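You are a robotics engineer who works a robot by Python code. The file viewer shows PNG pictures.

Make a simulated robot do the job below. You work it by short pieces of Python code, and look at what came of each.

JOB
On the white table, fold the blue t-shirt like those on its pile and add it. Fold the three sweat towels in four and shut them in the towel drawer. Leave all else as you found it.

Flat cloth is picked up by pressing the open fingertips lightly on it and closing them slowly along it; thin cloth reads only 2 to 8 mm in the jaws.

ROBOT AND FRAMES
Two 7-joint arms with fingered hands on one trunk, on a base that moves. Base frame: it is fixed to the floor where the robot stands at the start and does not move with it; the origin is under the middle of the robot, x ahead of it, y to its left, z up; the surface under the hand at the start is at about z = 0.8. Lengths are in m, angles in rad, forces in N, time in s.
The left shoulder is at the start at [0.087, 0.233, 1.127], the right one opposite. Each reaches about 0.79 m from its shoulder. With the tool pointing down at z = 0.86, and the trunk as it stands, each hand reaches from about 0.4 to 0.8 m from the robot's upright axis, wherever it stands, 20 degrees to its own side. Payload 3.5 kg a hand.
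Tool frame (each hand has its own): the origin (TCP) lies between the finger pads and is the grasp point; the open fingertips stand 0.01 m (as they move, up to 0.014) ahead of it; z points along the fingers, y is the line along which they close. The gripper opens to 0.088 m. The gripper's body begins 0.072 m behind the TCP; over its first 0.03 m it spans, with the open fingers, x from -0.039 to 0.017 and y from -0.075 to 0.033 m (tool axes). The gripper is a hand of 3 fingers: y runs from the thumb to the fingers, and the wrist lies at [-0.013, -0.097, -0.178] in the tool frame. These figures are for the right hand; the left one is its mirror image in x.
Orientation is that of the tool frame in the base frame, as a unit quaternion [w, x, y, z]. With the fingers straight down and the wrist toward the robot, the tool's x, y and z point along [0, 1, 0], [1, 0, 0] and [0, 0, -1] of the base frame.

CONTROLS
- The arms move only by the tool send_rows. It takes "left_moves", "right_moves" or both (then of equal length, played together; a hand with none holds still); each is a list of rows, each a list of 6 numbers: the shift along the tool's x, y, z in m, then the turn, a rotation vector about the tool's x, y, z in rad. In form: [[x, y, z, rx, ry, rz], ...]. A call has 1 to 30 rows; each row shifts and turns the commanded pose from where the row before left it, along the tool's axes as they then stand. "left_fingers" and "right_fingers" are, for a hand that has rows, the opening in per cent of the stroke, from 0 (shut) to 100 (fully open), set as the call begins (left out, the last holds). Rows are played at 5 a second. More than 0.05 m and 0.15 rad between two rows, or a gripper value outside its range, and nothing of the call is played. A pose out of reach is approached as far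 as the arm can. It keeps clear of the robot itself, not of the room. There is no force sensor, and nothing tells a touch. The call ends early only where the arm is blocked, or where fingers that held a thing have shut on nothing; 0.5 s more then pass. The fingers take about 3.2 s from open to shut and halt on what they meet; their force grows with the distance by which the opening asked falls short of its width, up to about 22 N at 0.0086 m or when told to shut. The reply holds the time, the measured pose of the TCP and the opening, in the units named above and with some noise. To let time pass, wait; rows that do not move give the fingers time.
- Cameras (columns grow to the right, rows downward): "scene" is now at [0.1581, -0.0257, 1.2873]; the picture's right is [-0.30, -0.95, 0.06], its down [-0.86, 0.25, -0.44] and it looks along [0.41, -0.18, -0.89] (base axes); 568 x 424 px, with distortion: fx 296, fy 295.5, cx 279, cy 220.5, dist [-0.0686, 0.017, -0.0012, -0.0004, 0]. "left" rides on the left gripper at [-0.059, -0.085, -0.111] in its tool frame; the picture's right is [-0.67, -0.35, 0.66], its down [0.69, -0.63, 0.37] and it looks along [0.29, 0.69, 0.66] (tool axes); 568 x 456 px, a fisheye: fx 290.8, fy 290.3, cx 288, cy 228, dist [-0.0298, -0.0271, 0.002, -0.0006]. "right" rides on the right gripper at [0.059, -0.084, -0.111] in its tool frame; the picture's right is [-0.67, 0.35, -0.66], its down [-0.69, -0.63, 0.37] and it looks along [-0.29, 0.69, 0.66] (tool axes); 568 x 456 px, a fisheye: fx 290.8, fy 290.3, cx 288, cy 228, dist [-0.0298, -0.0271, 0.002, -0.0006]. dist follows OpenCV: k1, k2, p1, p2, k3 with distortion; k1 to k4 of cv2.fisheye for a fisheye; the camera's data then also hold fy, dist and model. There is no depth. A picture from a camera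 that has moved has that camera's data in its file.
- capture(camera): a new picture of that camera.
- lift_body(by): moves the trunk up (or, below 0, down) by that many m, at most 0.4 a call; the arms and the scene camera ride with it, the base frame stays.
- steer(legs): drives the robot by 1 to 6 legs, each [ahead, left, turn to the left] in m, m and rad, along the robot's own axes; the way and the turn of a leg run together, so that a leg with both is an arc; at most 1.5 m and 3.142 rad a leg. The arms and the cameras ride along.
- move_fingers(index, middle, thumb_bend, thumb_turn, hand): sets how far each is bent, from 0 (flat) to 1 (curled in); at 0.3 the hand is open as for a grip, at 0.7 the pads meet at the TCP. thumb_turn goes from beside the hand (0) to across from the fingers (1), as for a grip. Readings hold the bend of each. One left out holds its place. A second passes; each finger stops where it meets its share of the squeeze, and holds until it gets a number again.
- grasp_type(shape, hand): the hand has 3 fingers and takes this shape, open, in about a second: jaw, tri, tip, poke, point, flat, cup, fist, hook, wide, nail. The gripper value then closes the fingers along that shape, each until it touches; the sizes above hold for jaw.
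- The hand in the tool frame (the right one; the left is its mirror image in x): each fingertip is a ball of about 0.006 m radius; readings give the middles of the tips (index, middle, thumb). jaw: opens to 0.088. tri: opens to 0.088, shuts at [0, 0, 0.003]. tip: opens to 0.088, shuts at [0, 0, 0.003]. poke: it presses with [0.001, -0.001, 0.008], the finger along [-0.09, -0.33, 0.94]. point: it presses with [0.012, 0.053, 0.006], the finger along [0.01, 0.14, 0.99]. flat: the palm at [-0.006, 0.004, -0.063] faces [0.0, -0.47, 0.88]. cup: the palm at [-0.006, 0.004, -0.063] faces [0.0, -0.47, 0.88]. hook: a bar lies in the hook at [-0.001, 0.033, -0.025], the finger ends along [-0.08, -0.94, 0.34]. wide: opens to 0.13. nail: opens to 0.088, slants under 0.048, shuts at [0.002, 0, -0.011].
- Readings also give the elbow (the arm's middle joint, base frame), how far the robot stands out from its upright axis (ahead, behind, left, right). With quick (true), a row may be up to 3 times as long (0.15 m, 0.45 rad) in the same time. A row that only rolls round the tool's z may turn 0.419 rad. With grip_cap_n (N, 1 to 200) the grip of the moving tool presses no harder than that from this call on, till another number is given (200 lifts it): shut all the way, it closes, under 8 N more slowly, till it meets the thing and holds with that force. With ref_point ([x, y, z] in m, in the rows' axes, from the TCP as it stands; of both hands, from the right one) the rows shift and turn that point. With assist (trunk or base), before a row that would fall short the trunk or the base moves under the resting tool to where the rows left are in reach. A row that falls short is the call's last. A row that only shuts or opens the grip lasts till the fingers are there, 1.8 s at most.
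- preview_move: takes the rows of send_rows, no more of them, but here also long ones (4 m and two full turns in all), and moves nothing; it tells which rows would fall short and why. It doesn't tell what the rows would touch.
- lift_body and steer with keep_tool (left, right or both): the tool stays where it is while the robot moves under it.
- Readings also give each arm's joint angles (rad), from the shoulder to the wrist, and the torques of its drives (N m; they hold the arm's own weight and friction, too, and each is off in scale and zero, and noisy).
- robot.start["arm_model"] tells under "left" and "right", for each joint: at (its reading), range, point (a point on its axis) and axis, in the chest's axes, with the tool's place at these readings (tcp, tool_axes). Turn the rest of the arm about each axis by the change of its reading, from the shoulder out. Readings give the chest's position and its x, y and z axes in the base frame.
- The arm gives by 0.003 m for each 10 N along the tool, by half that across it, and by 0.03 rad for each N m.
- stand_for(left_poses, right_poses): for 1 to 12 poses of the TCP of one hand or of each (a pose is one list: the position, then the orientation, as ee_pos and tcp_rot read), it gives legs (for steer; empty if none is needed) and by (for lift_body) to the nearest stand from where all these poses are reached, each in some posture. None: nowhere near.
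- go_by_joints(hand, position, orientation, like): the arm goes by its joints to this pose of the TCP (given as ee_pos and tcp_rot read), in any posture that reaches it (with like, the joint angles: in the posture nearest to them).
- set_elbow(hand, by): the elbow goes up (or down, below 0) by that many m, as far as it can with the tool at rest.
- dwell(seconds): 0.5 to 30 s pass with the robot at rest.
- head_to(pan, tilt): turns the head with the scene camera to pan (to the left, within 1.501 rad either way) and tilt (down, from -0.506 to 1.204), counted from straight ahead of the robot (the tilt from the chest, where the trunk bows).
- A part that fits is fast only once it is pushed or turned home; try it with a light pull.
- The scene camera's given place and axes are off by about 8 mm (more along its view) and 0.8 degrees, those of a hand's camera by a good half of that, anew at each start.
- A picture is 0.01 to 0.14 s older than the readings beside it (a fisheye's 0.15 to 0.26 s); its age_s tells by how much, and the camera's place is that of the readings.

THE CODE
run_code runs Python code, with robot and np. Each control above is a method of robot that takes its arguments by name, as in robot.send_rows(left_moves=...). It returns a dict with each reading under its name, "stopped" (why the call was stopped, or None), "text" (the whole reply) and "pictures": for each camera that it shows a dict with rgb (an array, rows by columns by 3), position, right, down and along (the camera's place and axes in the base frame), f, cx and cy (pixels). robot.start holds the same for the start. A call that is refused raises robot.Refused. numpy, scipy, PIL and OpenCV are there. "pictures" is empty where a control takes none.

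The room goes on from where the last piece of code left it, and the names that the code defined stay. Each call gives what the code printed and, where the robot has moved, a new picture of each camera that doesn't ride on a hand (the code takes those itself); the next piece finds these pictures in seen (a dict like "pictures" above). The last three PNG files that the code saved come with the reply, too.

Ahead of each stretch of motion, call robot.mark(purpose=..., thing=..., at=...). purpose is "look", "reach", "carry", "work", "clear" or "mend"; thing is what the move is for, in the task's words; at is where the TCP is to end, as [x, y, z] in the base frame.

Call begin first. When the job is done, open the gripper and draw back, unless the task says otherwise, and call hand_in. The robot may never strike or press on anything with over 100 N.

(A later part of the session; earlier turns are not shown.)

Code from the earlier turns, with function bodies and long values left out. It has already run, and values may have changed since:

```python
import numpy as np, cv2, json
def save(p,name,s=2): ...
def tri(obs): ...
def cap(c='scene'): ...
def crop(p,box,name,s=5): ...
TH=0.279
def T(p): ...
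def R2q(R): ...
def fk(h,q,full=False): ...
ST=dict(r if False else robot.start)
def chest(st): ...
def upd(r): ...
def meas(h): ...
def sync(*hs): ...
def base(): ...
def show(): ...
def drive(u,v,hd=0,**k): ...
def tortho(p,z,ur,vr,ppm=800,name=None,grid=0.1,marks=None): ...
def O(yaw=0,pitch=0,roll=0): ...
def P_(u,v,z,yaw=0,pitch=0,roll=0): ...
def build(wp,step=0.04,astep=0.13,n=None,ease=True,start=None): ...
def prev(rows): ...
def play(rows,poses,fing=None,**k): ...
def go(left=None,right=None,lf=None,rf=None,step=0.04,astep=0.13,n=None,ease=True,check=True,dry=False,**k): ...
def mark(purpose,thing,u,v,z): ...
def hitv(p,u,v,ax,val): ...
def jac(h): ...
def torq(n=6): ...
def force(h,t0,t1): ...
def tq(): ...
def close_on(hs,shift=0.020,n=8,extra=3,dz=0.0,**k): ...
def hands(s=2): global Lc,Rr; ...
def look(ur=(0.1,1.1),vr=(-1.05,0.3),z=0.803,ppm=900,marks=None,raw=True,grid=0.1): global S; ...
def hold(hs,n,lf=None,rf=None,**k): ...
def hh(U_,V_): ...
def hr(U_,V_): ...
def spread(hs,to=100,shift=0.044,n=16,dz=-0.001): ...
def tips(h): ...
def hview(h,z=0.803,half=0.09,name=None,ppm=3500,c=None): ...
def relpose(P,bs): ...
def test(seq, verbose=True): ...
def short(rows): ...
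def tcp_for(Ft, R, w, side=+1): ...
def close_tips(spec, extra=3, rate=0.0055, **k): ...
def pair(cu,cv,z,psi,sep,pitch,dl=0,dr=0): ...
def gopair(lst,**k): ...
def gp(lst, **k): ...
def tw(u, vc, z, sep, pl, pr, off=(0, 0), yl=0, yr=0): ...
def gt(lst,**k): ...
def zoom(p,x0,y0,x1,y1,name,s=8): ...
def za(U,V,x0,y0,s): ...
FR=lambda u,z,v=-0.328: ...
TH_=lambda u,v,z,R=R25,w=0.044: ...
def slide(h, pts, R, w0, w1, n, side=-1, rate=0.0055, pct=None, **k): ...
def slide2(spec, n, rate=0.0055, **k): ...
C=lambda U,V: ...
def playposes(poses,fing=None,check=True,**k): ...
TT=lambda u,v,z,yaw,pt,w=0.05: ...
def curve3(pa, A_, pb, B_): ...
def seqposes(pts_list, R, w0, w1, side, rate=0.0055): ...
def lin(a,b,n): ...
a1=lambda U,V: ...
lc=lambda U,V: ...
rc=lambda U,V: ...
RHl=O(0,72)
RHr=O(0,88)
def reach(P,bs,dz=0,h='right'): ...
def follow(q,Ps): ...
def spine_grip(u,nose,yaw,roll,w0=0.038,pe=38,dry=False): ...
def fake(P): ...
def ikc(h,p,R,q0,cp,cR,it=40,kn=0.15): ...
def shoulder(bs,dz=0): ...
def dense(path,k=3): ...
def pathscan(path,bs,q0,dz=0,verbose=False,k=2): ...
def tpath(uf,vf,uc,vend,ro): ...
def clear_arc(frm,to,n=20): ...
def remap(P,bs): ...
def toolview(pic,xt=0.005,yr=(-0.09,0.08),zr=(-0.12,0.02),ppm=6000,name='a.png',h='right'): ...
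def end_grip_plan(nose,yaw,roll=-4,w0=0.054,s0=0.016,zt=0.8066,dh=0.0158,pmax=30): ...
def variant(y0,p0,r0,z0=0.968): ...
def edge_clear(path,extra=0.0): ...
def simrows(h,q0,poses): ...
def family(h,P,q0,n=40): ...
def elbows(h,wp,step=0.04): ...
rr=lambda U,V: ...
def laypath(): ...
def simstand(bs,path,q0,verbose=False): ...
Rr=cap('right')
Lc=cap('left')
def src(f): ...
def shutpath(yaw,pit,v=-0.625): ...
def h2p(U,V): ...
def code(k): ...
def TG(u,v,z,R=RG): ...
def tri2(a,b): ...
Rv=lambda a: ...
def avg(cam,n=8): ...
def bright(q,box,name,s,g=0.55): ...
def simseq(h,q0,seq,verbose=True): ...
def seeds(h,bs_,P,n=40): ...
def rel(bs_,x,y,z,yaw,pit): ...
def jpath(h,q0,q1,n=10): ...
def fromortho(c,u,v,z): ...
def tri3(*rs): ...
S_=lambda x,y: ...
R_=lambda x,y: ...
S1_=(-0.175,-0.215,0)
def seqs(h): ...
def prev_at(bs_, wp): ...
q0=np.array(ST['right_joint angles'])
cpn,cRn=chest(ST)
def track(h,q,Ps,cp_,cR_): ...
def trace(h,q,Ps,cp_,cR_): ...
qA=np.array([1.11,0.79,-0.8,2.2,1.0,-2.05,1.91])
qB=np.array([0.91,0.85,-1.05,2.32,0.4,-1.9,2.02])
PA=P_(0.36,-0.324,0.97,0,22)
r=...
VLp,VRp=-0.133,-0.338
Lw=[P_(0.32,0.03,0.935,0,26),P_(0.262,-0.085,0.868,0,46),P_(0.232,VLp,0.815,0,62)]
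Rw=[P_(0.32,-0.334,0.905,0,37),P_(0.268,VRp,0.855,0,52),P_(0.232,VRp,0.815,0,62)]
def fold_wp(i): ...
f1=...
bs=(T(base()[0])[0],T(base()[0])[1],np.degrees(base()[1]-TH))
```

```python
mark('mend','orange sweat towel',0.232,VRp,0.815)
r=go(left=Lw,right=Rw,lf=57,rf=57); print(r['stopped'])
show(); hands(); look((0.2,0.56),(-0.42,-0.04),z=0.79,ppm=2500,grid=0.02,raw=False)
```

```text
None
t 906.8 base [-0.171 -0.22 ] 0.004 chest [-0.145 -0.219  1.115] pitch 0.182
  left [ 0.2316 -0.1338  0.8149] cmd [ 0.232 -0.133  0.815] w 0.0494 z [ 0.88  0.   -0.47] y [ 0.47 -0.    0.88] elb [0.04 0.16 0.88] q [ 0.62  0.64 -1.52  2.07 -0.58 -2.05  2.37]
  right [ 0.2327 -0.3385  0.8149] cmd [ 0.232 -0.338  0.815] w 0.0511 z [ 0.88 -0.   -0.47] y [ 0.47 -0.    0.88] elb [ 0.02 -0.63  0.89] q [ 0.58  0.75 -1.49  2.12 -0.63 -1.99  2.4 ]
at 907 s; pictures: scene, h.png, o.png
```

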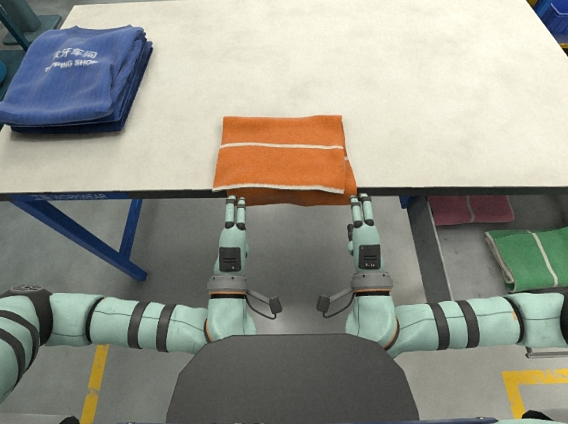

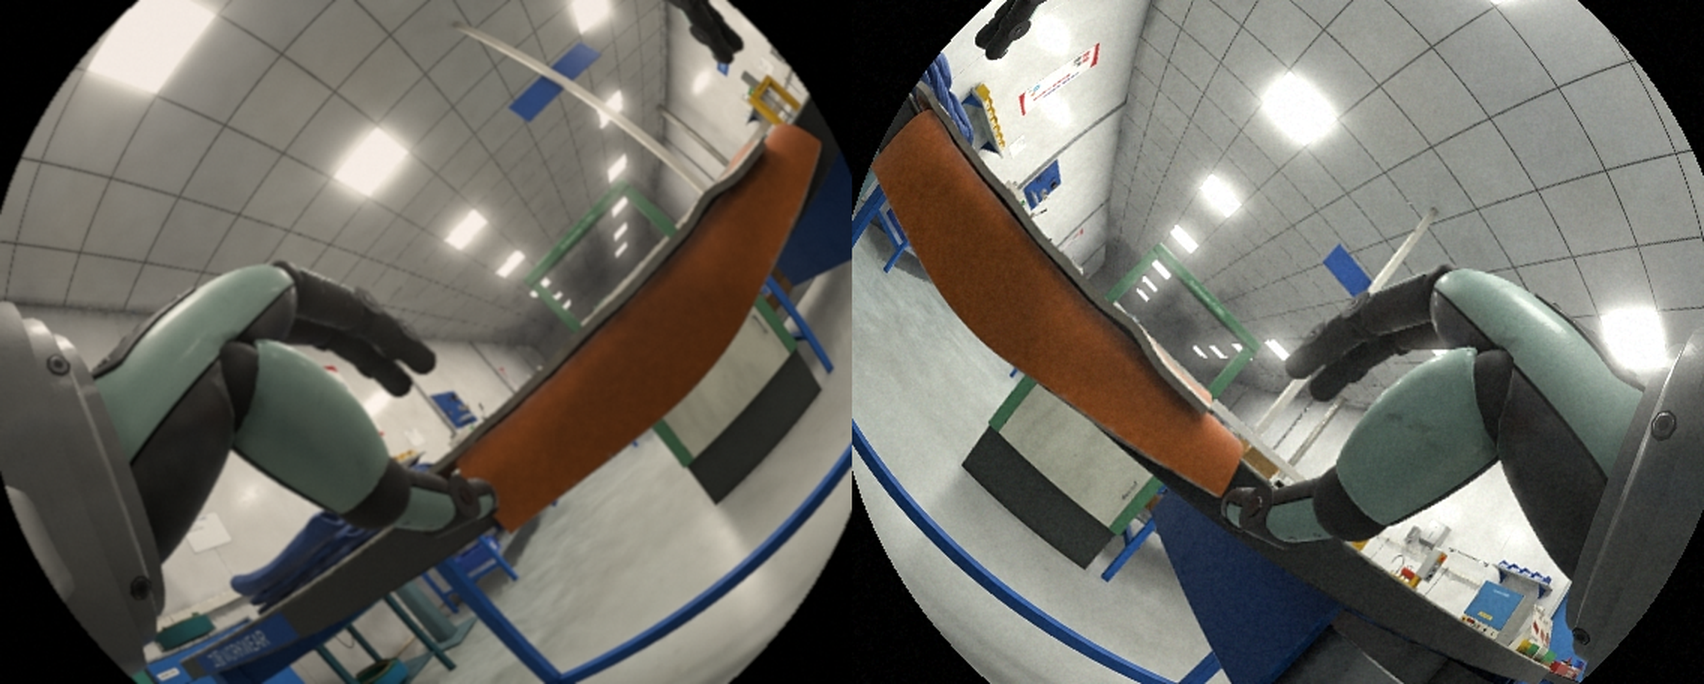

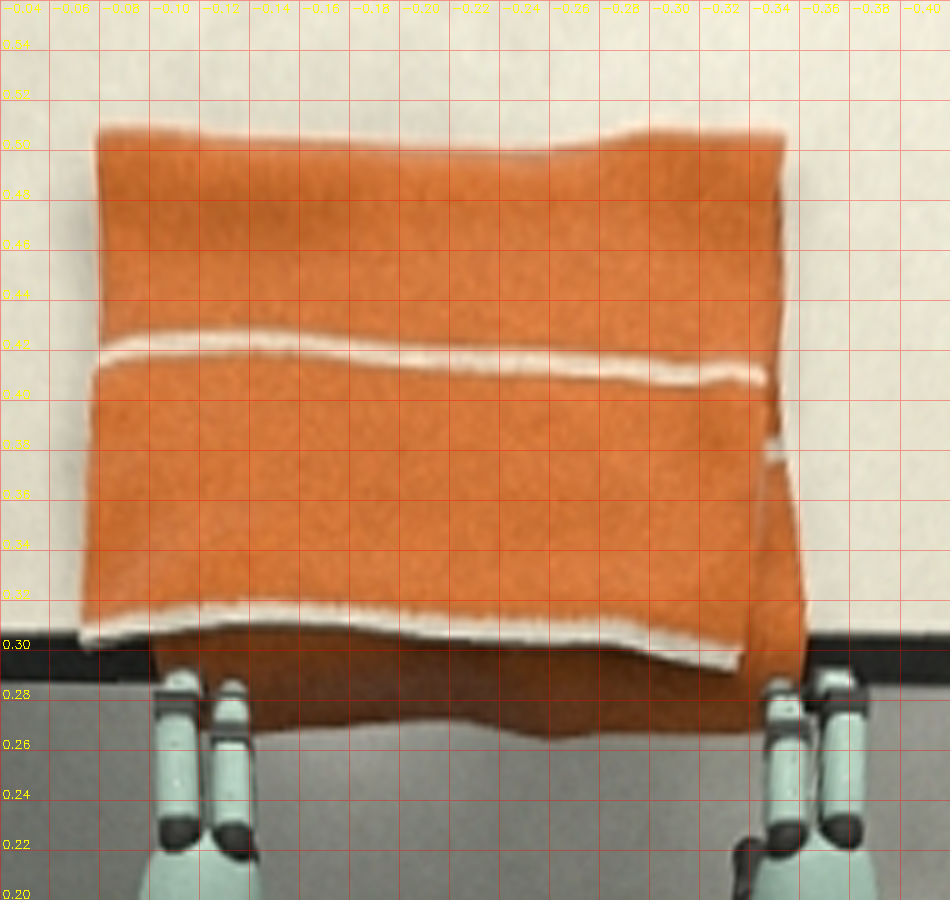

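```python
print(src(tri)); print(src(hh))
L=lambda U,V:(Lc,U/1.5-0.17,V/1.5-0.17); Rg=lambda U,V:(Rr,(U-852)/1.5-0.17,V/1.5-0.17)
for nm,a,b in [('left corner',L(511,532),Rg(873,166)),('right corner',L(821,146),Rg(1222,497)),('top right corner',L(768,136),Rg(1205,412))]:
    X=tri([a,b]); print(nm,T(X[0]).round(4) if abs(X[0][2])>0 else X, X[1])
for U,V in [(511,532),(545,508),(580,483),(620,452),(660,420),(700,380),(735,335)]: print('L',np.round(hitv(*L(U,V),0,0.285),3),np.round(hitv(*L(U,V),0,0.275),3))
for U,V in [(1222,497),(1190,480),(1150,457),(1110,430),(1060,397),(1000,350)]: print('R',np.round(hitv(*Rg(U,V),0,0.285),3),np.round(hitv(*Rg(U,V),0,0.275),3))
crop(Lc,(280,260,440,380),'a.png',6); crop(Rr,(150,210,310,360),'b.png',6)
```

```text
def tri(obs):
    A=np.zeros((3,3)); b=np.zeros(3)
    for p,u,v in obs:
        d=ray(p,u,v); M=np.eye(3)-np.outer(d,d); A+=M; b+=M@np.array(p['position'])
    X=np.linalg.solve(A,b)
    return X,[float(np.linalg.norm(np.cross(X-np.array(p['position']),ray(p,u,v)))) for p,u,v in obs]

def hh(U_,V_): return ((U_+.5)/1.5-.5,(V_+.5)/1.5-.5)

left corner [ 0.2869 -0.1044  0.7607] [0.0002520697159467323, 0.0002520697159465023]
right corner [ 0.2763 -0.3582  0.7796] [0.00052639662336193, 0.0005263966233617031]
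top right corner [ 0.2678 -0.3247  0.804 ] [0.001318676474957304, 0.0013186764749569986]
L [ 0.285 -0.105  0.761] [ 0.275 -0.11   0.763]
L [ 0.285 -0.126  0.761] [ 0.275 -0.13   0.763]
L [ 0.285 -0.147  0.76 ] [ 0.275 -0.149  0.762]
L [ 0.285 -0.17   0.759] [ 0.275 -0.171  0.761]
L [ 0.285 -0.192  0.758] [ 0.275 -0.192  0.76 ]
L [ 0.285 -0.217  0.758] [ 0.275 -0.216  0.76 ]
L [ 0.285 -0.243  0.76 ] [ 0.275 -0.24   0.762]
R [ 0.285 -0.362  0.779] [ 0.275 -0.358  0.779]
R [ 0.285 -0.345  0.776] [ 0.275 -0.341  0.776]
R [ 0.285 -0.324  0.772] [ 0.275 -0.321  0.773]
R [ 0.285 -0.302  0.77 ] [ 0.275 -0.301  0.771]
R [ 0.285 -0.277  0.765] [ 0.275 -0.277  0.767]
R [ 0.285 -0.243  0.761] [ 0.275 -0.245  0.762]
at 907 s; pictures: a.png, b.png
```

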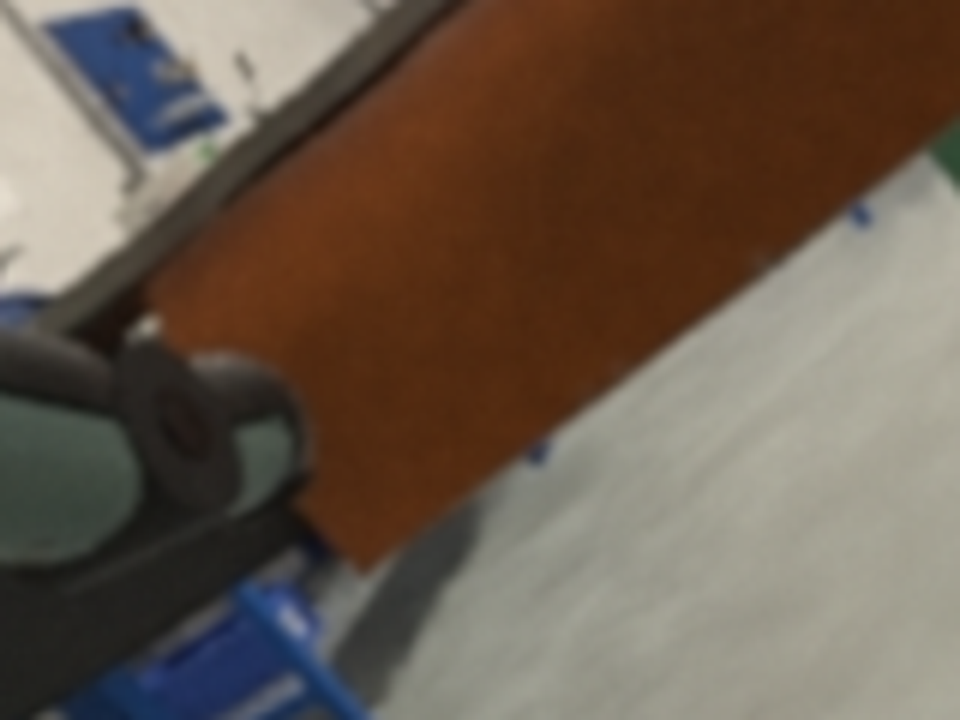

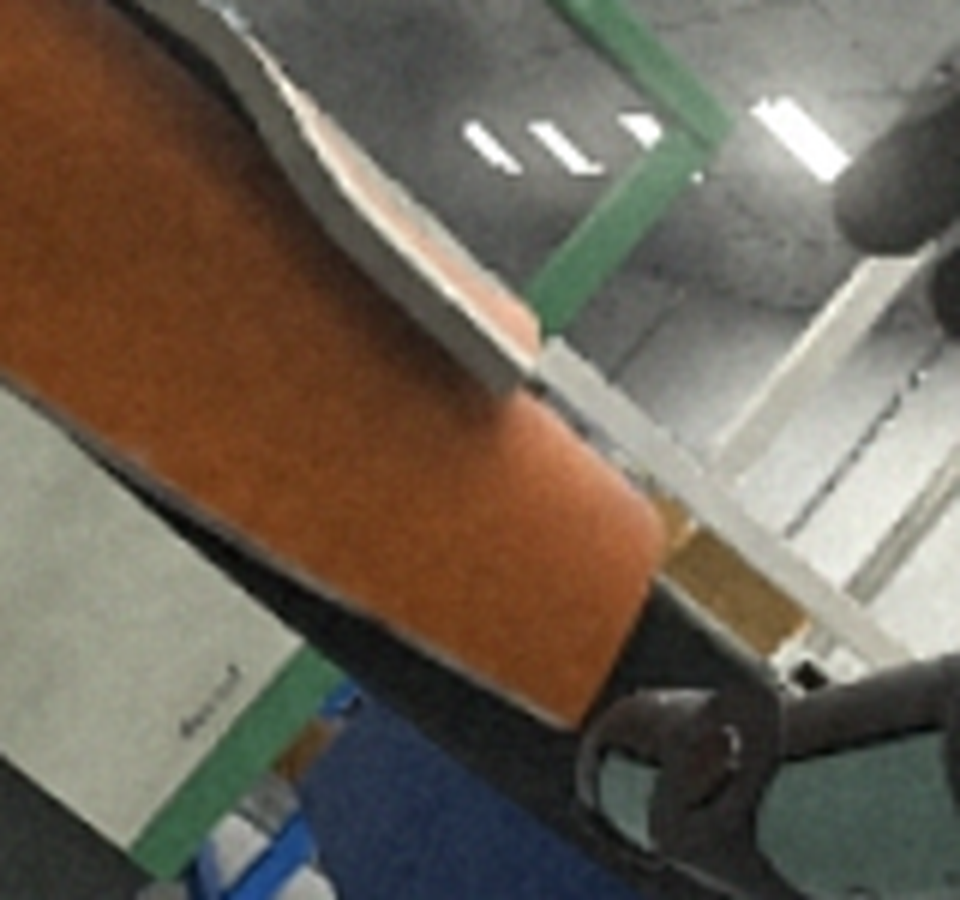

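```python
for R_ in (RHl,RHr): print(np.round(T(R_[:,2]),2), np.degrees(np.arccos(-R_[2,2])))
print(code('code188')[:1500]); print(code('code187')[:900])
RL_=O(0,78); RR_=O(0,66)
VLp,VRp=-0.127,-0.338
a=tcp_for((0.296,VLp,0.749),RL_,0.05,-1); b=tcp_for((0.284,VRp,0.763),RR_,0.05,-1)
print(T(a[0]),T(b[0]))
cp,cR=chest(ST)
for h,P in (('left',a),('right',b)):
    q,w,el=track(h,np.array(ST[h+'_joint angles']),[P],cp,cR); pt,Rt,ps,ax=fk(h,q,True); print(h,q.round(2),el.round(3),T(cp+cR@ps[5]).round(3))
```

```text
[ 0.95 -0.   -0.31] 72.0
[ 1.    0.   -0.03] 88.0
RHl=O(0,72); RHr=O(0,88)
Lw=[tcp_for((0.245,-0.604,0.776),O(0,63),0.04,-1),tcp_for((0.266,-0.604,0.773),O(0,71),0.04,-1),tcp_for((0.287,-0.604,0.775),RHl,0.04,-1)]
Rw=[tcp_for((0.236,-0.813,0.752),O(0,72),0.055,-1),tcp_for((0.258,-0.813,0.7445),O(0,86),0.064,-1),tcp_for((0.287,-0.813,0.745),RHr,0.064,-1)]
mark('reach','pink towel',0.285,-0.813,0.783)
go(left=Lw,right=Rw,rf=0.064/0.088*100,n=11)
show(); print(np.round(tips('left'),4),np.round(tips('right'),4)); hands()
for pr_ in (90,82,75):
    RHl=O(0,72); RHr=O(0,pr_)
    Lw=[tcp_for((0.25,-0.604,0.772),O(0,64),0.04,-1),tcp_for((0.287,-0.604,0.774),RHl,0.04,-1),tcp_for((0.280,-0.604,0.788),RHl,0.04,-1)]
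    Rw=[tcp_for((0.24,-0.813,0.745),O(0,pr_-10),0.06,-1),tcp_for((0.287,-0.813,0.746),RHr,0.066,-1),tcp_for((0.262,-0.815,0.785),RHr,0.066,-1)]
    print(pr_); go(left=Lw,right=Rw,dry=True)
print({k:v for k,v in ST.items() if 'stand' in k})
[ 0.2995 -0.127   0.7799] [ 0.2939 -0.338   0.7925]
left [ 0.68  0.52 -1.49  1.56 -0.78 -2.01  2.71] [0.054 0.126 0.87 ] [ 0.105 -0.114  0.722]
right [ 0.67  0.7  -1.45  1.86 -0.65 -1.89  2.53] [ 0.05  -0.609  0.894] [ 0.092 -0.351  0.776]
at 907 s; pictures: none, as the robot has not moved
```

```python
VLp,VRp=-0.122,-0.341
RL_=O(0,80); RR_=O(0,68)
Lw=[tcp_for((0.238,VLp-0.004,0.758),O(0,70),0.058,-1),tcp_for((0.268,VLp,0.7465),O(0,79),0.066,-1),tcp_for((0.297,VLp,0.7475),RL_,0.066,-1)]
Rw=[tcp_for((0.238,VRp,0.772),O(0,64),0.056,-1),tcp_for((0.262,VRp,0.764),O(0,67),0.058,-1),tcp_for((0.286,VRp,0.764),RR_,0.058,-1)]
if go(left=Lw,right=Rw,n=8,dry=True):
    mark('mend','orange sweat towel',0.298,VLp,0.785)
    r=go(left=Lw,right=Rw,lf=75,rf=66,n=8); print(r['stopped'])
show(); print(np.round(tips('left'),4),np.round(tips('right'),4)); hands()
```

```text
8 every row is in reach
None
t 908.8 base [-0.171 -0.22 ] 0.004 chest [-0.144 -0.219  1.115] pitch 0.183
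  left [ 0.3013 -0.1228  0.7862] cmd [ 0.3008 -0.122   0.7864] w 0.0672 z [ 0.99  0.   -0.17] y [ 0.17 -0.    0.99] elb [0.05 0.13 0.87] q [ 0.68  0.54 -1.48  1.57 -0.81 -2.02  2.72]
  right [ 0.2973 -0.3414  0.797 ] cmd [ 0.2963 -0.341   0.7976] w 0.0583 z [ 0.93  0.   -0.38] y [ 0.38 -0.    0.93] elb [ 0.05 -0.61  0.89] q [ 0.67  0.7  -1.45  1.86 -0.67 -1.9   2.54]
[[ 0.3118 -0.1279  0.8242]
 [ 0.3117 -0.1128  0.8243]
 [ 0.2975 -0.1229  0.7455]] [[ 0.3132 -0.3372  0.8267]
 [ 0.3133 -0.351   0.8282]
 [ 0.2854 -0.3408  0.7627]]
at 909 s; pictures: scene, h.png
```

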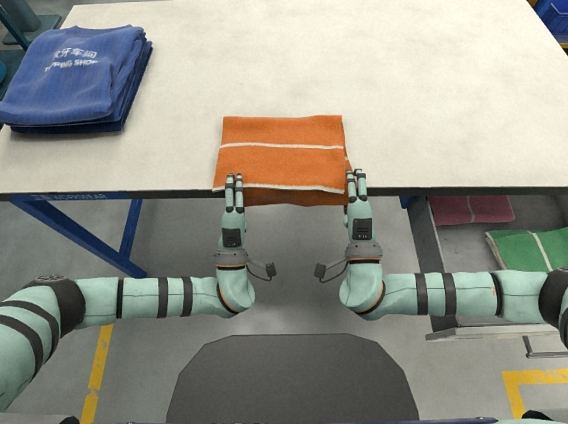

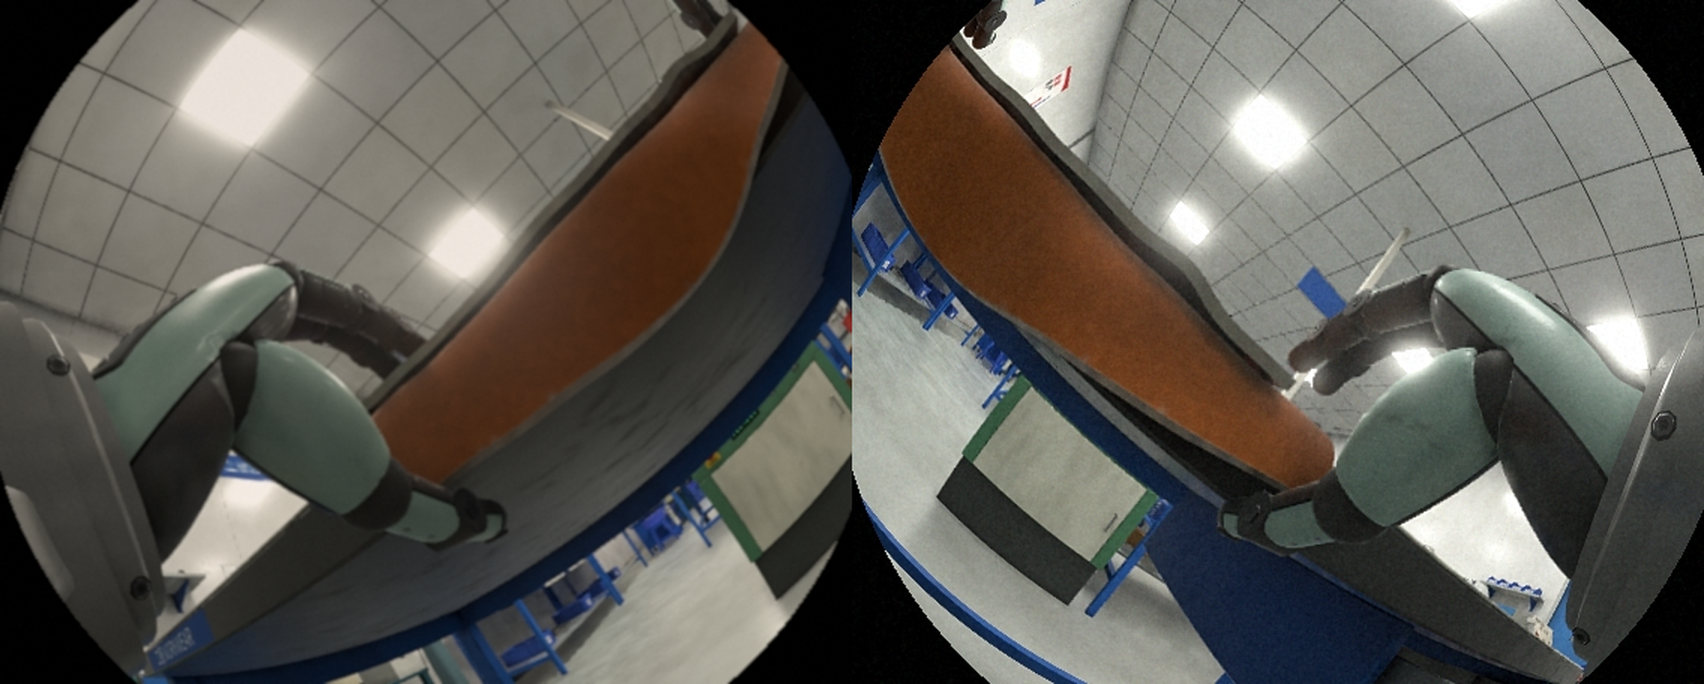

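```python
ptsL=[(0.296,VLp,0.7525),(0.290,VLp,0.7565),(0.284,VLp,0.7615),(0.279,VLp,0.7675),(0.2755,VLp,0.775),(0.2735,VLp,0.783),(0.2735,VLp,0.789)]
ptsR=lin((0.286,VRp,0.764),(0.2835,VRp-0.001,0.773),3)+lin((0.2835,VRp-0.001,0.773),(0.279,VRp-0.002,0.789),4)
PL=[tcp_for(p,O(0,80-1.2*(i+1)),max(0.036,0.066-0.0055*(i+1)),-1) for i,p in enumerate(ptsL)]
PR=seqposes(ptsR,RR_,0.058,0.036,-1)
r=playposes({'left':PL,'right':PR},{'left':41,'right':41}); print(r['stopped'])
print(np.round(tips('left'),4),np.round(tips('right'),4)); hands(); look((0.2,0.40),(-0.40,-0.06),z=0.80,ppm=3000,grid=0.02,raw=False)
```

```text
STOPPED: stopped in row 7 (left hand): the held thing left the tool; the commanded pose is now the measured one
time: 910.5
left_ee_pos: [0.3012, -0.0417, 0.8118]
left_tcp_rot: [0.351, 0.489, 0.646, 0.469]
left_gripper_width: 0.0298
left_shape: jaw
left_bend: [0.54, 0.54, 0.55, 1.0]
left_fingertips: [[-0.0052, 0.0228, 0.0035], [0.0101, 0.0228, 0.004], [-0.0006, -0.0231, 0.003]]
left_joint angles: [0.674, 0.632, -1.485, 1.862, -0.705, -1.988, 2.51]
left_joint torques: [7.52, 1.91, 3.28, 4.97, -0.65, -0.37, 0.05]
left_elbow: [0.006, 0.164, 0.883]
right_ee_pos: [0.3689, -0.2506, 0.812]
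right_tcp_rot: [0.335, 0.5, 0.662, 0.446]
right_gripper_width: 0.0358
right_shape: jaw
right_bend: [0.53, 0.53, 0.53, 1.0]
right_fingertips: [[0.0051, 0.0242, 0.004], [-0.0093, 0.0235, 0.0031], [0.0, -0.0245, 0.0023]]
right_joint angles: [0.672, 0.735, -1.464, 1.943, -0.648, -1.939, 2.508]
right_joint torques: [6.84, 3.21, 3.37, 3.01, -0.61, -0.38, 0.04]
right_elbow: [0.219, -0.582, 0.899]
left joints allow a turn about the tool's z of: [2.967, -1.222]
right joints allow a turn about the tool's z of: [1.571, -3.316]
trunk travel left (down, up): [-0.193, 0.261]
robot x, y, heading: [-0.1041, -0.2584, 0.283]
stands out: [0.48, 0.26, 0.44, 0.46]
chest position: [-0.0784, -0.2506, 1.1146]
chest axes: [[0.9445, 0.2733, -0.1821], [-0.278, 0.9606, 0.0001], [0.175, 0.0505, 0.9833]]
head pan, tilt: [0.002, 0.918]
stopped in row 7 (left hand): the held thing left the tool; the commanded pose is now the measured one
stopped in row 7 (left hand): the held thing left the tool; the commanded pose is now the measured one
[[ 0.2885 -0.1283  0.8323]
 [ 0.289  -0.113   0.8322]
 [ 0.2737 -0.1235  0.7889]] [[ 0.2985 -0.3375  0.8329]
 [ 0.2974 -0.3519  0.8326]
 [ 0.2785 -0.3424  0.7884]]
at 911 s; pictures: scene, h.png, o.png
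```

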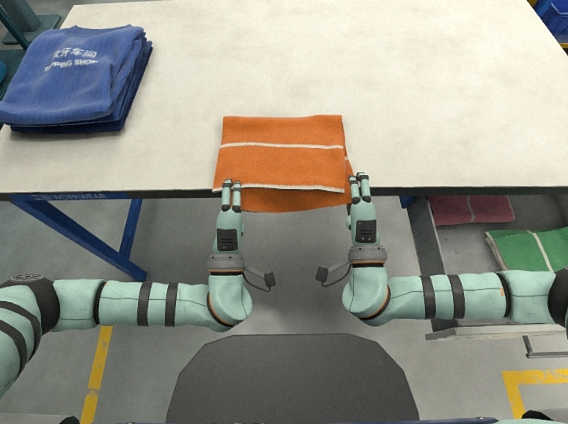

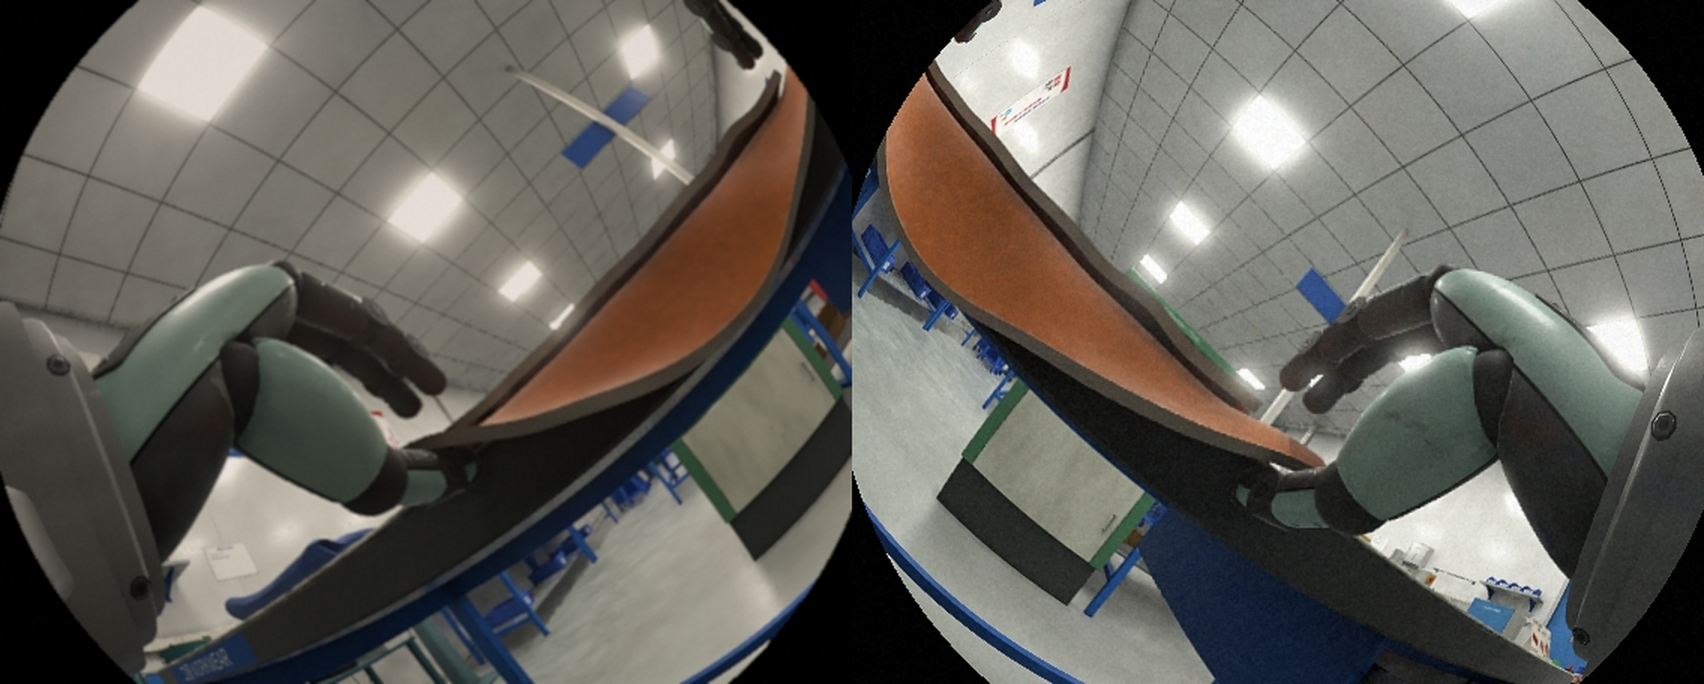

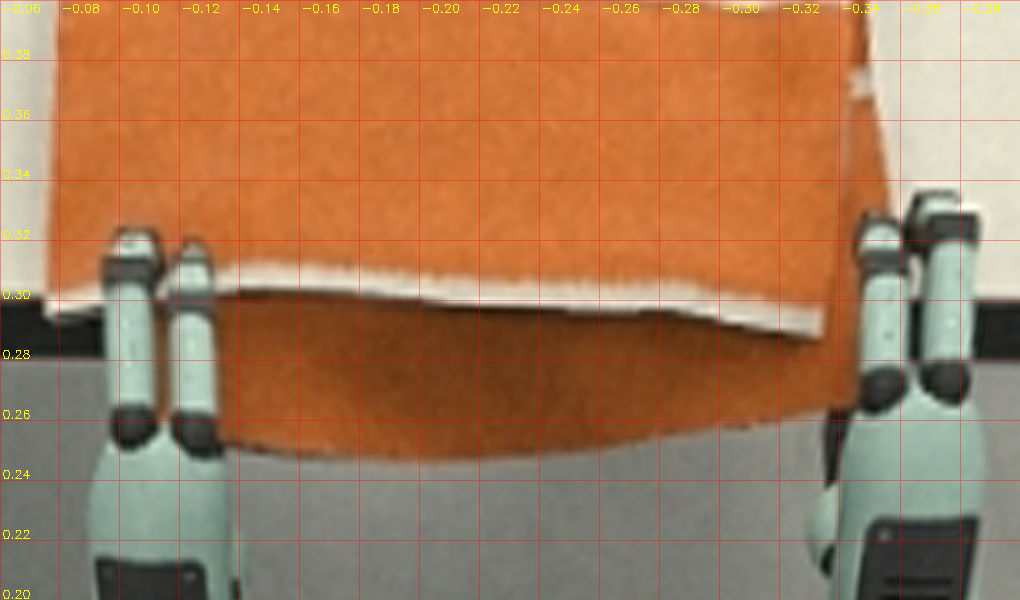

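```python
sync()
RL_=O(0,71); 
ptsL=lin((0.2737,VLp-0.001,0.789),(0.2715,VLp-0.001,0.792),3)+[np.array((0.2715,VLp-0.001,0.792))]*7
ptsR=lin((0.2785,-0.3425,0.789),(0.2785,-0.3425,0.792),3)+[np.array((0.2785,-0.3425,0.792))]*7
PL=seqposes(ptsL,RL_,0.033,0.002,-1); PR=seqposes(ptsR,RR_,0.036,0.002,-1)
r=playposes({'left':PL,'right':PR},{'left':0,'right':0},grip_cap_n=13); print(r['stopped'])
show(); print(np.round(ST['left_fingertips'],4),np.round(ST['right_fingertips'],4)); hands()
```

```text
None
t 912.9 base [-0.171 -0.22 ] 0.004 chest [-0.144 -0.219  1.115] pitch 0.183
  left [ 0.2711 -0.1232  0.7999] cmd [ 0.2709 -0.123   0.7996] w 0.0 z [ 0.95  0.   -0.32] y [ 0.32 -0.01  0.95] elb [0.04 0.15 0.88] q [ 0.65  0.62 -1.49  1.84 -0.72 -1.99  2.53]
  right [ 0.2785 -0.3427  0.7993] cmd [ 0.2783 -0.3425  0.7996] w 0.0 z [ 0.93  0.   -0.38] y [ 0.38 -0.    0.93] elb [ 0.04 -0.62  0.89] q [ 0.64  0.72 -1.47  1.91 -0.68 -1.94  2.53]
[[-0.0067  0.0033  0.005 ]
 [ 0.0101 -0.0016  0.0029]
 [-0.0008 -0.0099  0.0031]] [[ 0.0067  0.0023  0.0033]
 [-0.0099  0.0025  0.0042]
 [ 0.     -0.009   0.0038]]
at 913 s; pictures: scene, h.png
```

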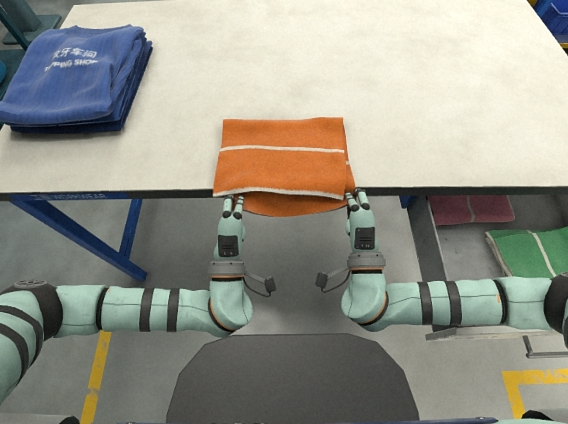

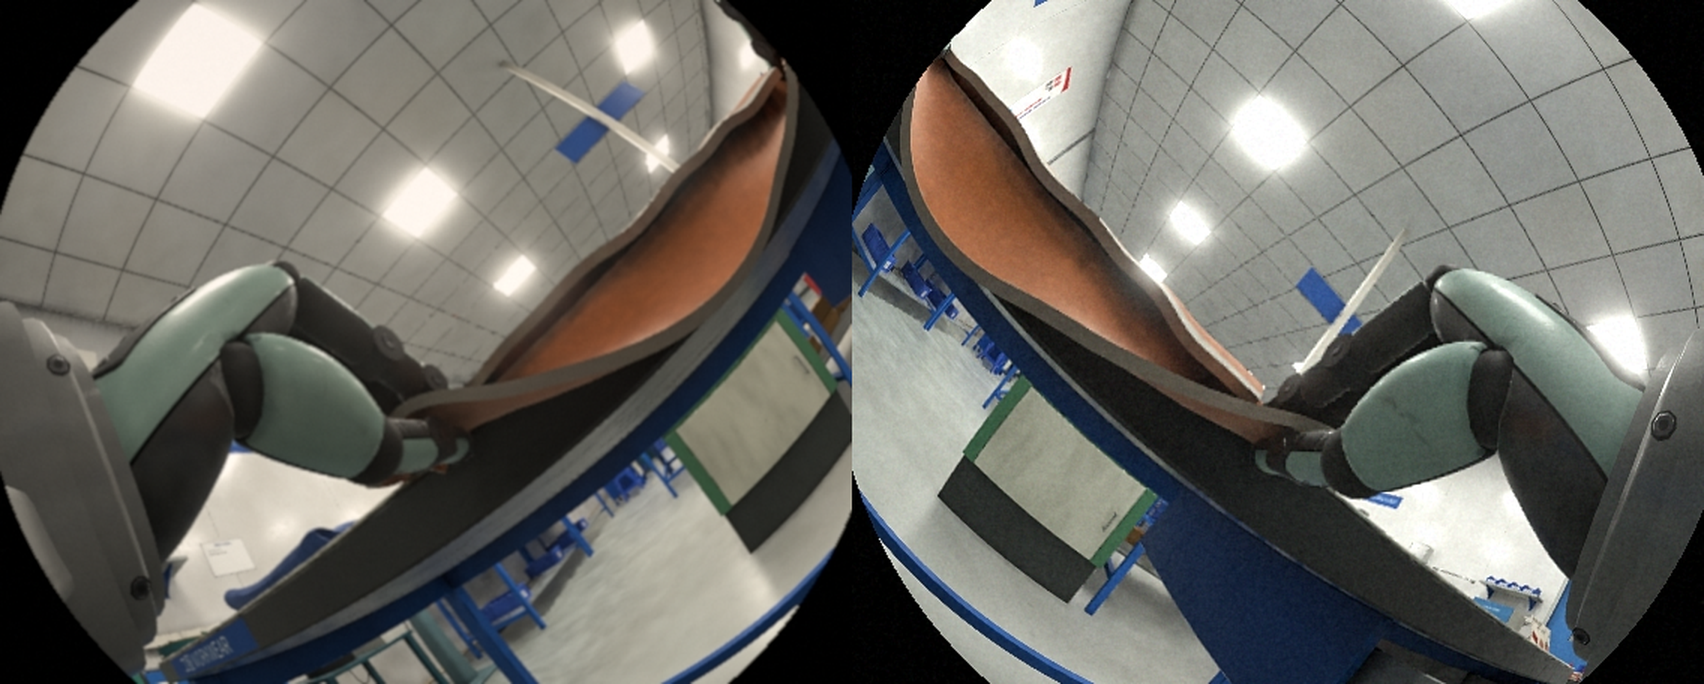

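```python
SEP=0.219; VC=-0.205
lift=[(0.283,-0.233,0.85,SEP,55,53),(0.33,-0.228,0.915,SEP,36,36),(0.36,-0.22,0.975,SEP,22,22),(0.372,-0.21,1.10,SEP,8,8),(0.325,VC,1.245,SEP,1,1)]
if gt(lift,step=0.03,astep=0.11,dry=True):
    mark('mend','orange sweat towel',0.325,VC+SEP/2,1.245)
    r=gt(lift,step=0.03,astep=0.11); print(r['stopped'])
show(); print(np.round(ST['left_fingertips'],4),np.round(ST['right_fingertips'],4)); hands(); S=cap(); save(S,'s.png')
```

```text
20 every row is in reach
None
t 917.4 base [-0.171 -0.22 ] 0.004 chest [-0.143 -0.219  1.115] pitch 0.184
  left [ 0.3245 -0.0953  1.2454] cmd [ 0.325  -0.0955  1.245 ] w 0.0 z [ 0.02 -0.   -1.  ] y [1.   0.   0.02] elb [0.15 0.15 1.26] q [ 2.02  1.   -0.84  1.69  2.34 -2.42  2.02]
  right [ 0.325  -0.3137  1.2456] cmd [ 0.325  -0.3145  1.245 ] w 0.0 z [ 0.02 -0.   -1.  ] y [1.   0.   0.02] elb [ 0.16 -0.56  1.27] q [ 2.05  0.92 -0.86  1.66  2.34 -2.44  2.07]
[[-0.0072  0.0015  0.0044]
 [ 0.01   -0.001   0.0017]
 [-0.0008 -0.0099  0.0031]] [[ 0.0058  0.001   0.0026]
 [-0.0099  0.0025  0.0042]
 [ 0.     -0.009   0.0038]]
at 918 s; pictures: scene, h.png, s.png
```

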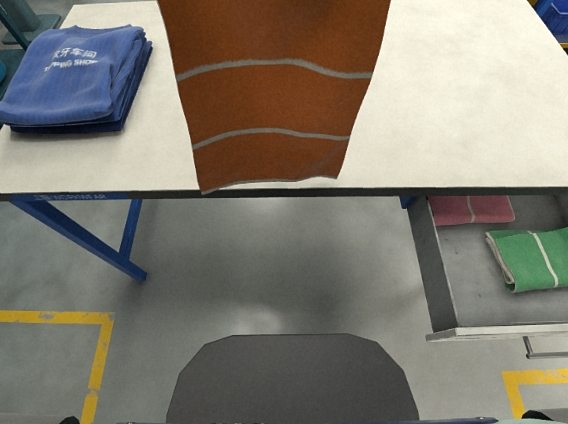

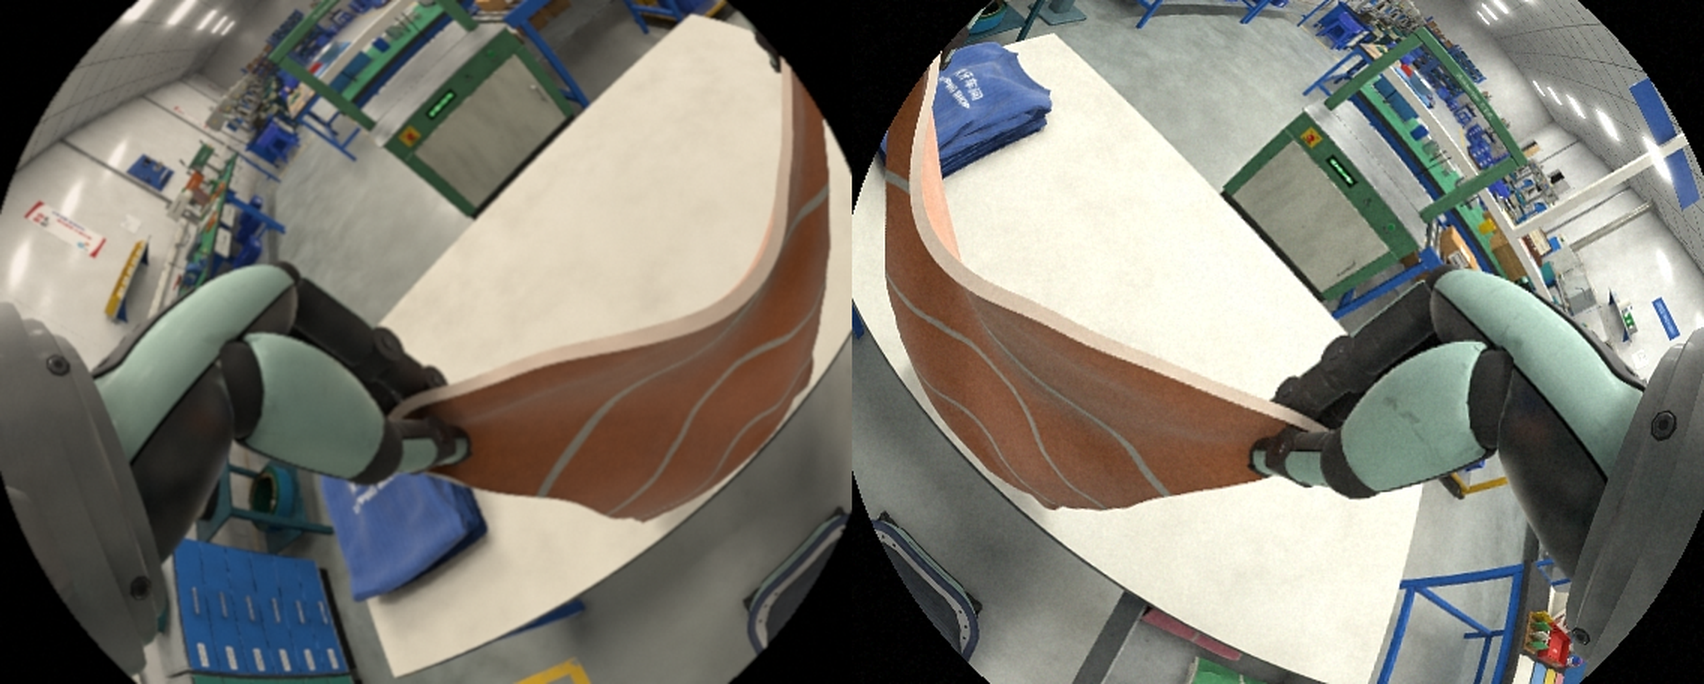

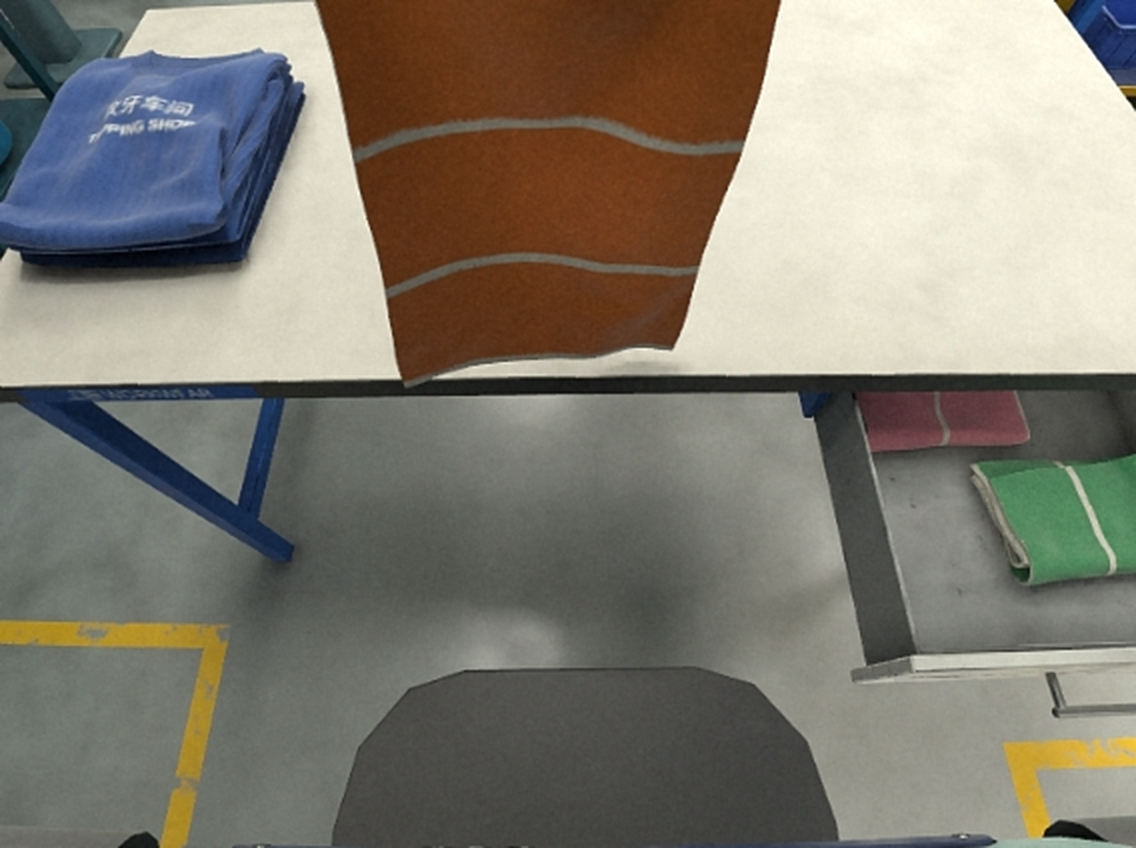

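```python
for z in (0.825,0.835,0.845): print(z,[np.round(hitv(S,*h2p(*px),2,z),3) for px in [(405,386),(460,366),(540,357),(620,350),(674,349)]])
X=tri([(S,*h2p(405,386)),(Lc,*hh(643,521))]); print(T(X[0]),X[1])
X=tri([(S,*h2p(674,349)),(Rr,*hh(1128-852,508))]); print(T(X[0]),X[1])
lay=[(0.288,VC,1.232,SEP,-1,-1,(0.004,0)),(0.276,VC,1.20,SEP,-1,-1,(0.008,0)),(0.30,VC,1.180,SEP,0,0,(0.004,0)),(0.36,VC,1.172,SEP,3,3),(0.465,VC,1.135,SEP,6,6),(0.55,VC,1.075,SEP,9,9),(0.598,VC,1.012,SEP,12,12)]
gt(lay,step=0.022,dry=True)
```

```text
0.825 [array([ 0.277, -0.064,  0.825]), array([ 0.298, -0.114,  0.825]), array([ 0.307, -0.19 ,  0.825]), array([ 0.313, -0.266,  0.825]), array([ 0.314, -0.318,  0.825])]
0.835 [array([ 0.271, -0.068,  0.835]), array([ 0.291, -0.117,  0.835]), array([ 0.3  , -0.19 ,  0.835]), array([ 0.306, -0.265,  0.835]), array([ 0.307, -0.315,  0.835])]
0.845 [array([ 0.264, -0.071,  0.845]), array([ 0.285, -0.119,  0.845]), array([ 0.293, -0.191,  0.845]), array([ 0.299, -0.264,  0.845]), array([ 0.3  , -0.313,  0.845])]
[ 0.3488 -0.0324  0.711 ] [0.0037109419590205875, 0.003710941959020561]
[ 0.414  -0.3916  0.7046] [0.04533150002595177, 0.04533150002595171]
24 every row is in reach
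at 922 s; pictures: scene
```

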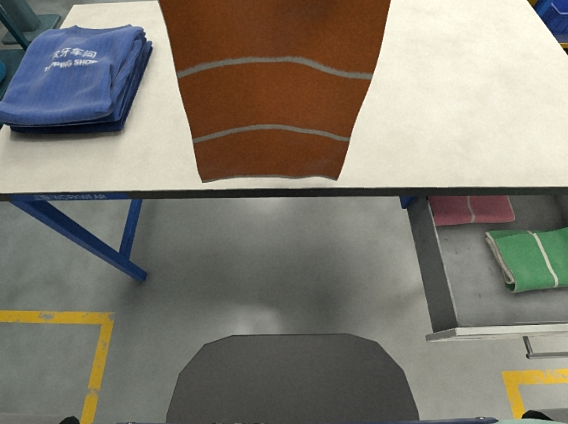

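```python
mark('mend','orange sweat towel',0.598,VC+SEP/2,1.012)
r=gt(lay,step=0.022); print(r['stopped'])
show(); hands(); look((0.2,0.8),(-0.45,0.05),z=0.803,ppm=1700,grid=0.05)
```

```text
None
t 927.9 base [-0.171 -0.22 ] 0.004 chest [-0.142 -0.219  1.115] pitch 0.185
  left [ 0.5977 -0.095   1.0121] cmd [ 0.598  -0.0955  1.012 ] w 0.0 z [ 0.21  0.   -0.98] y [0.98 0.   0.21] elb [0.21 0.05 1.1 ] q [ 1.56  0.49 -0.71  0.88  1.02 -1.35  1.  ]
  right [ 0.5982 -0.3147  1.0116] cmd [ 0.598  -0.3145  1.012 ] w 0.0 z [ 0.2   0.   -0.98] y [0.98 0.   0.2 ] elb [ 0.22 -0.46  1.1 ] q [ 1.6   0.44 -0.74  0.82  1.01 -1.34  1.02]
at 928 s; pictures: scene, h.png, s.png, o.png
```

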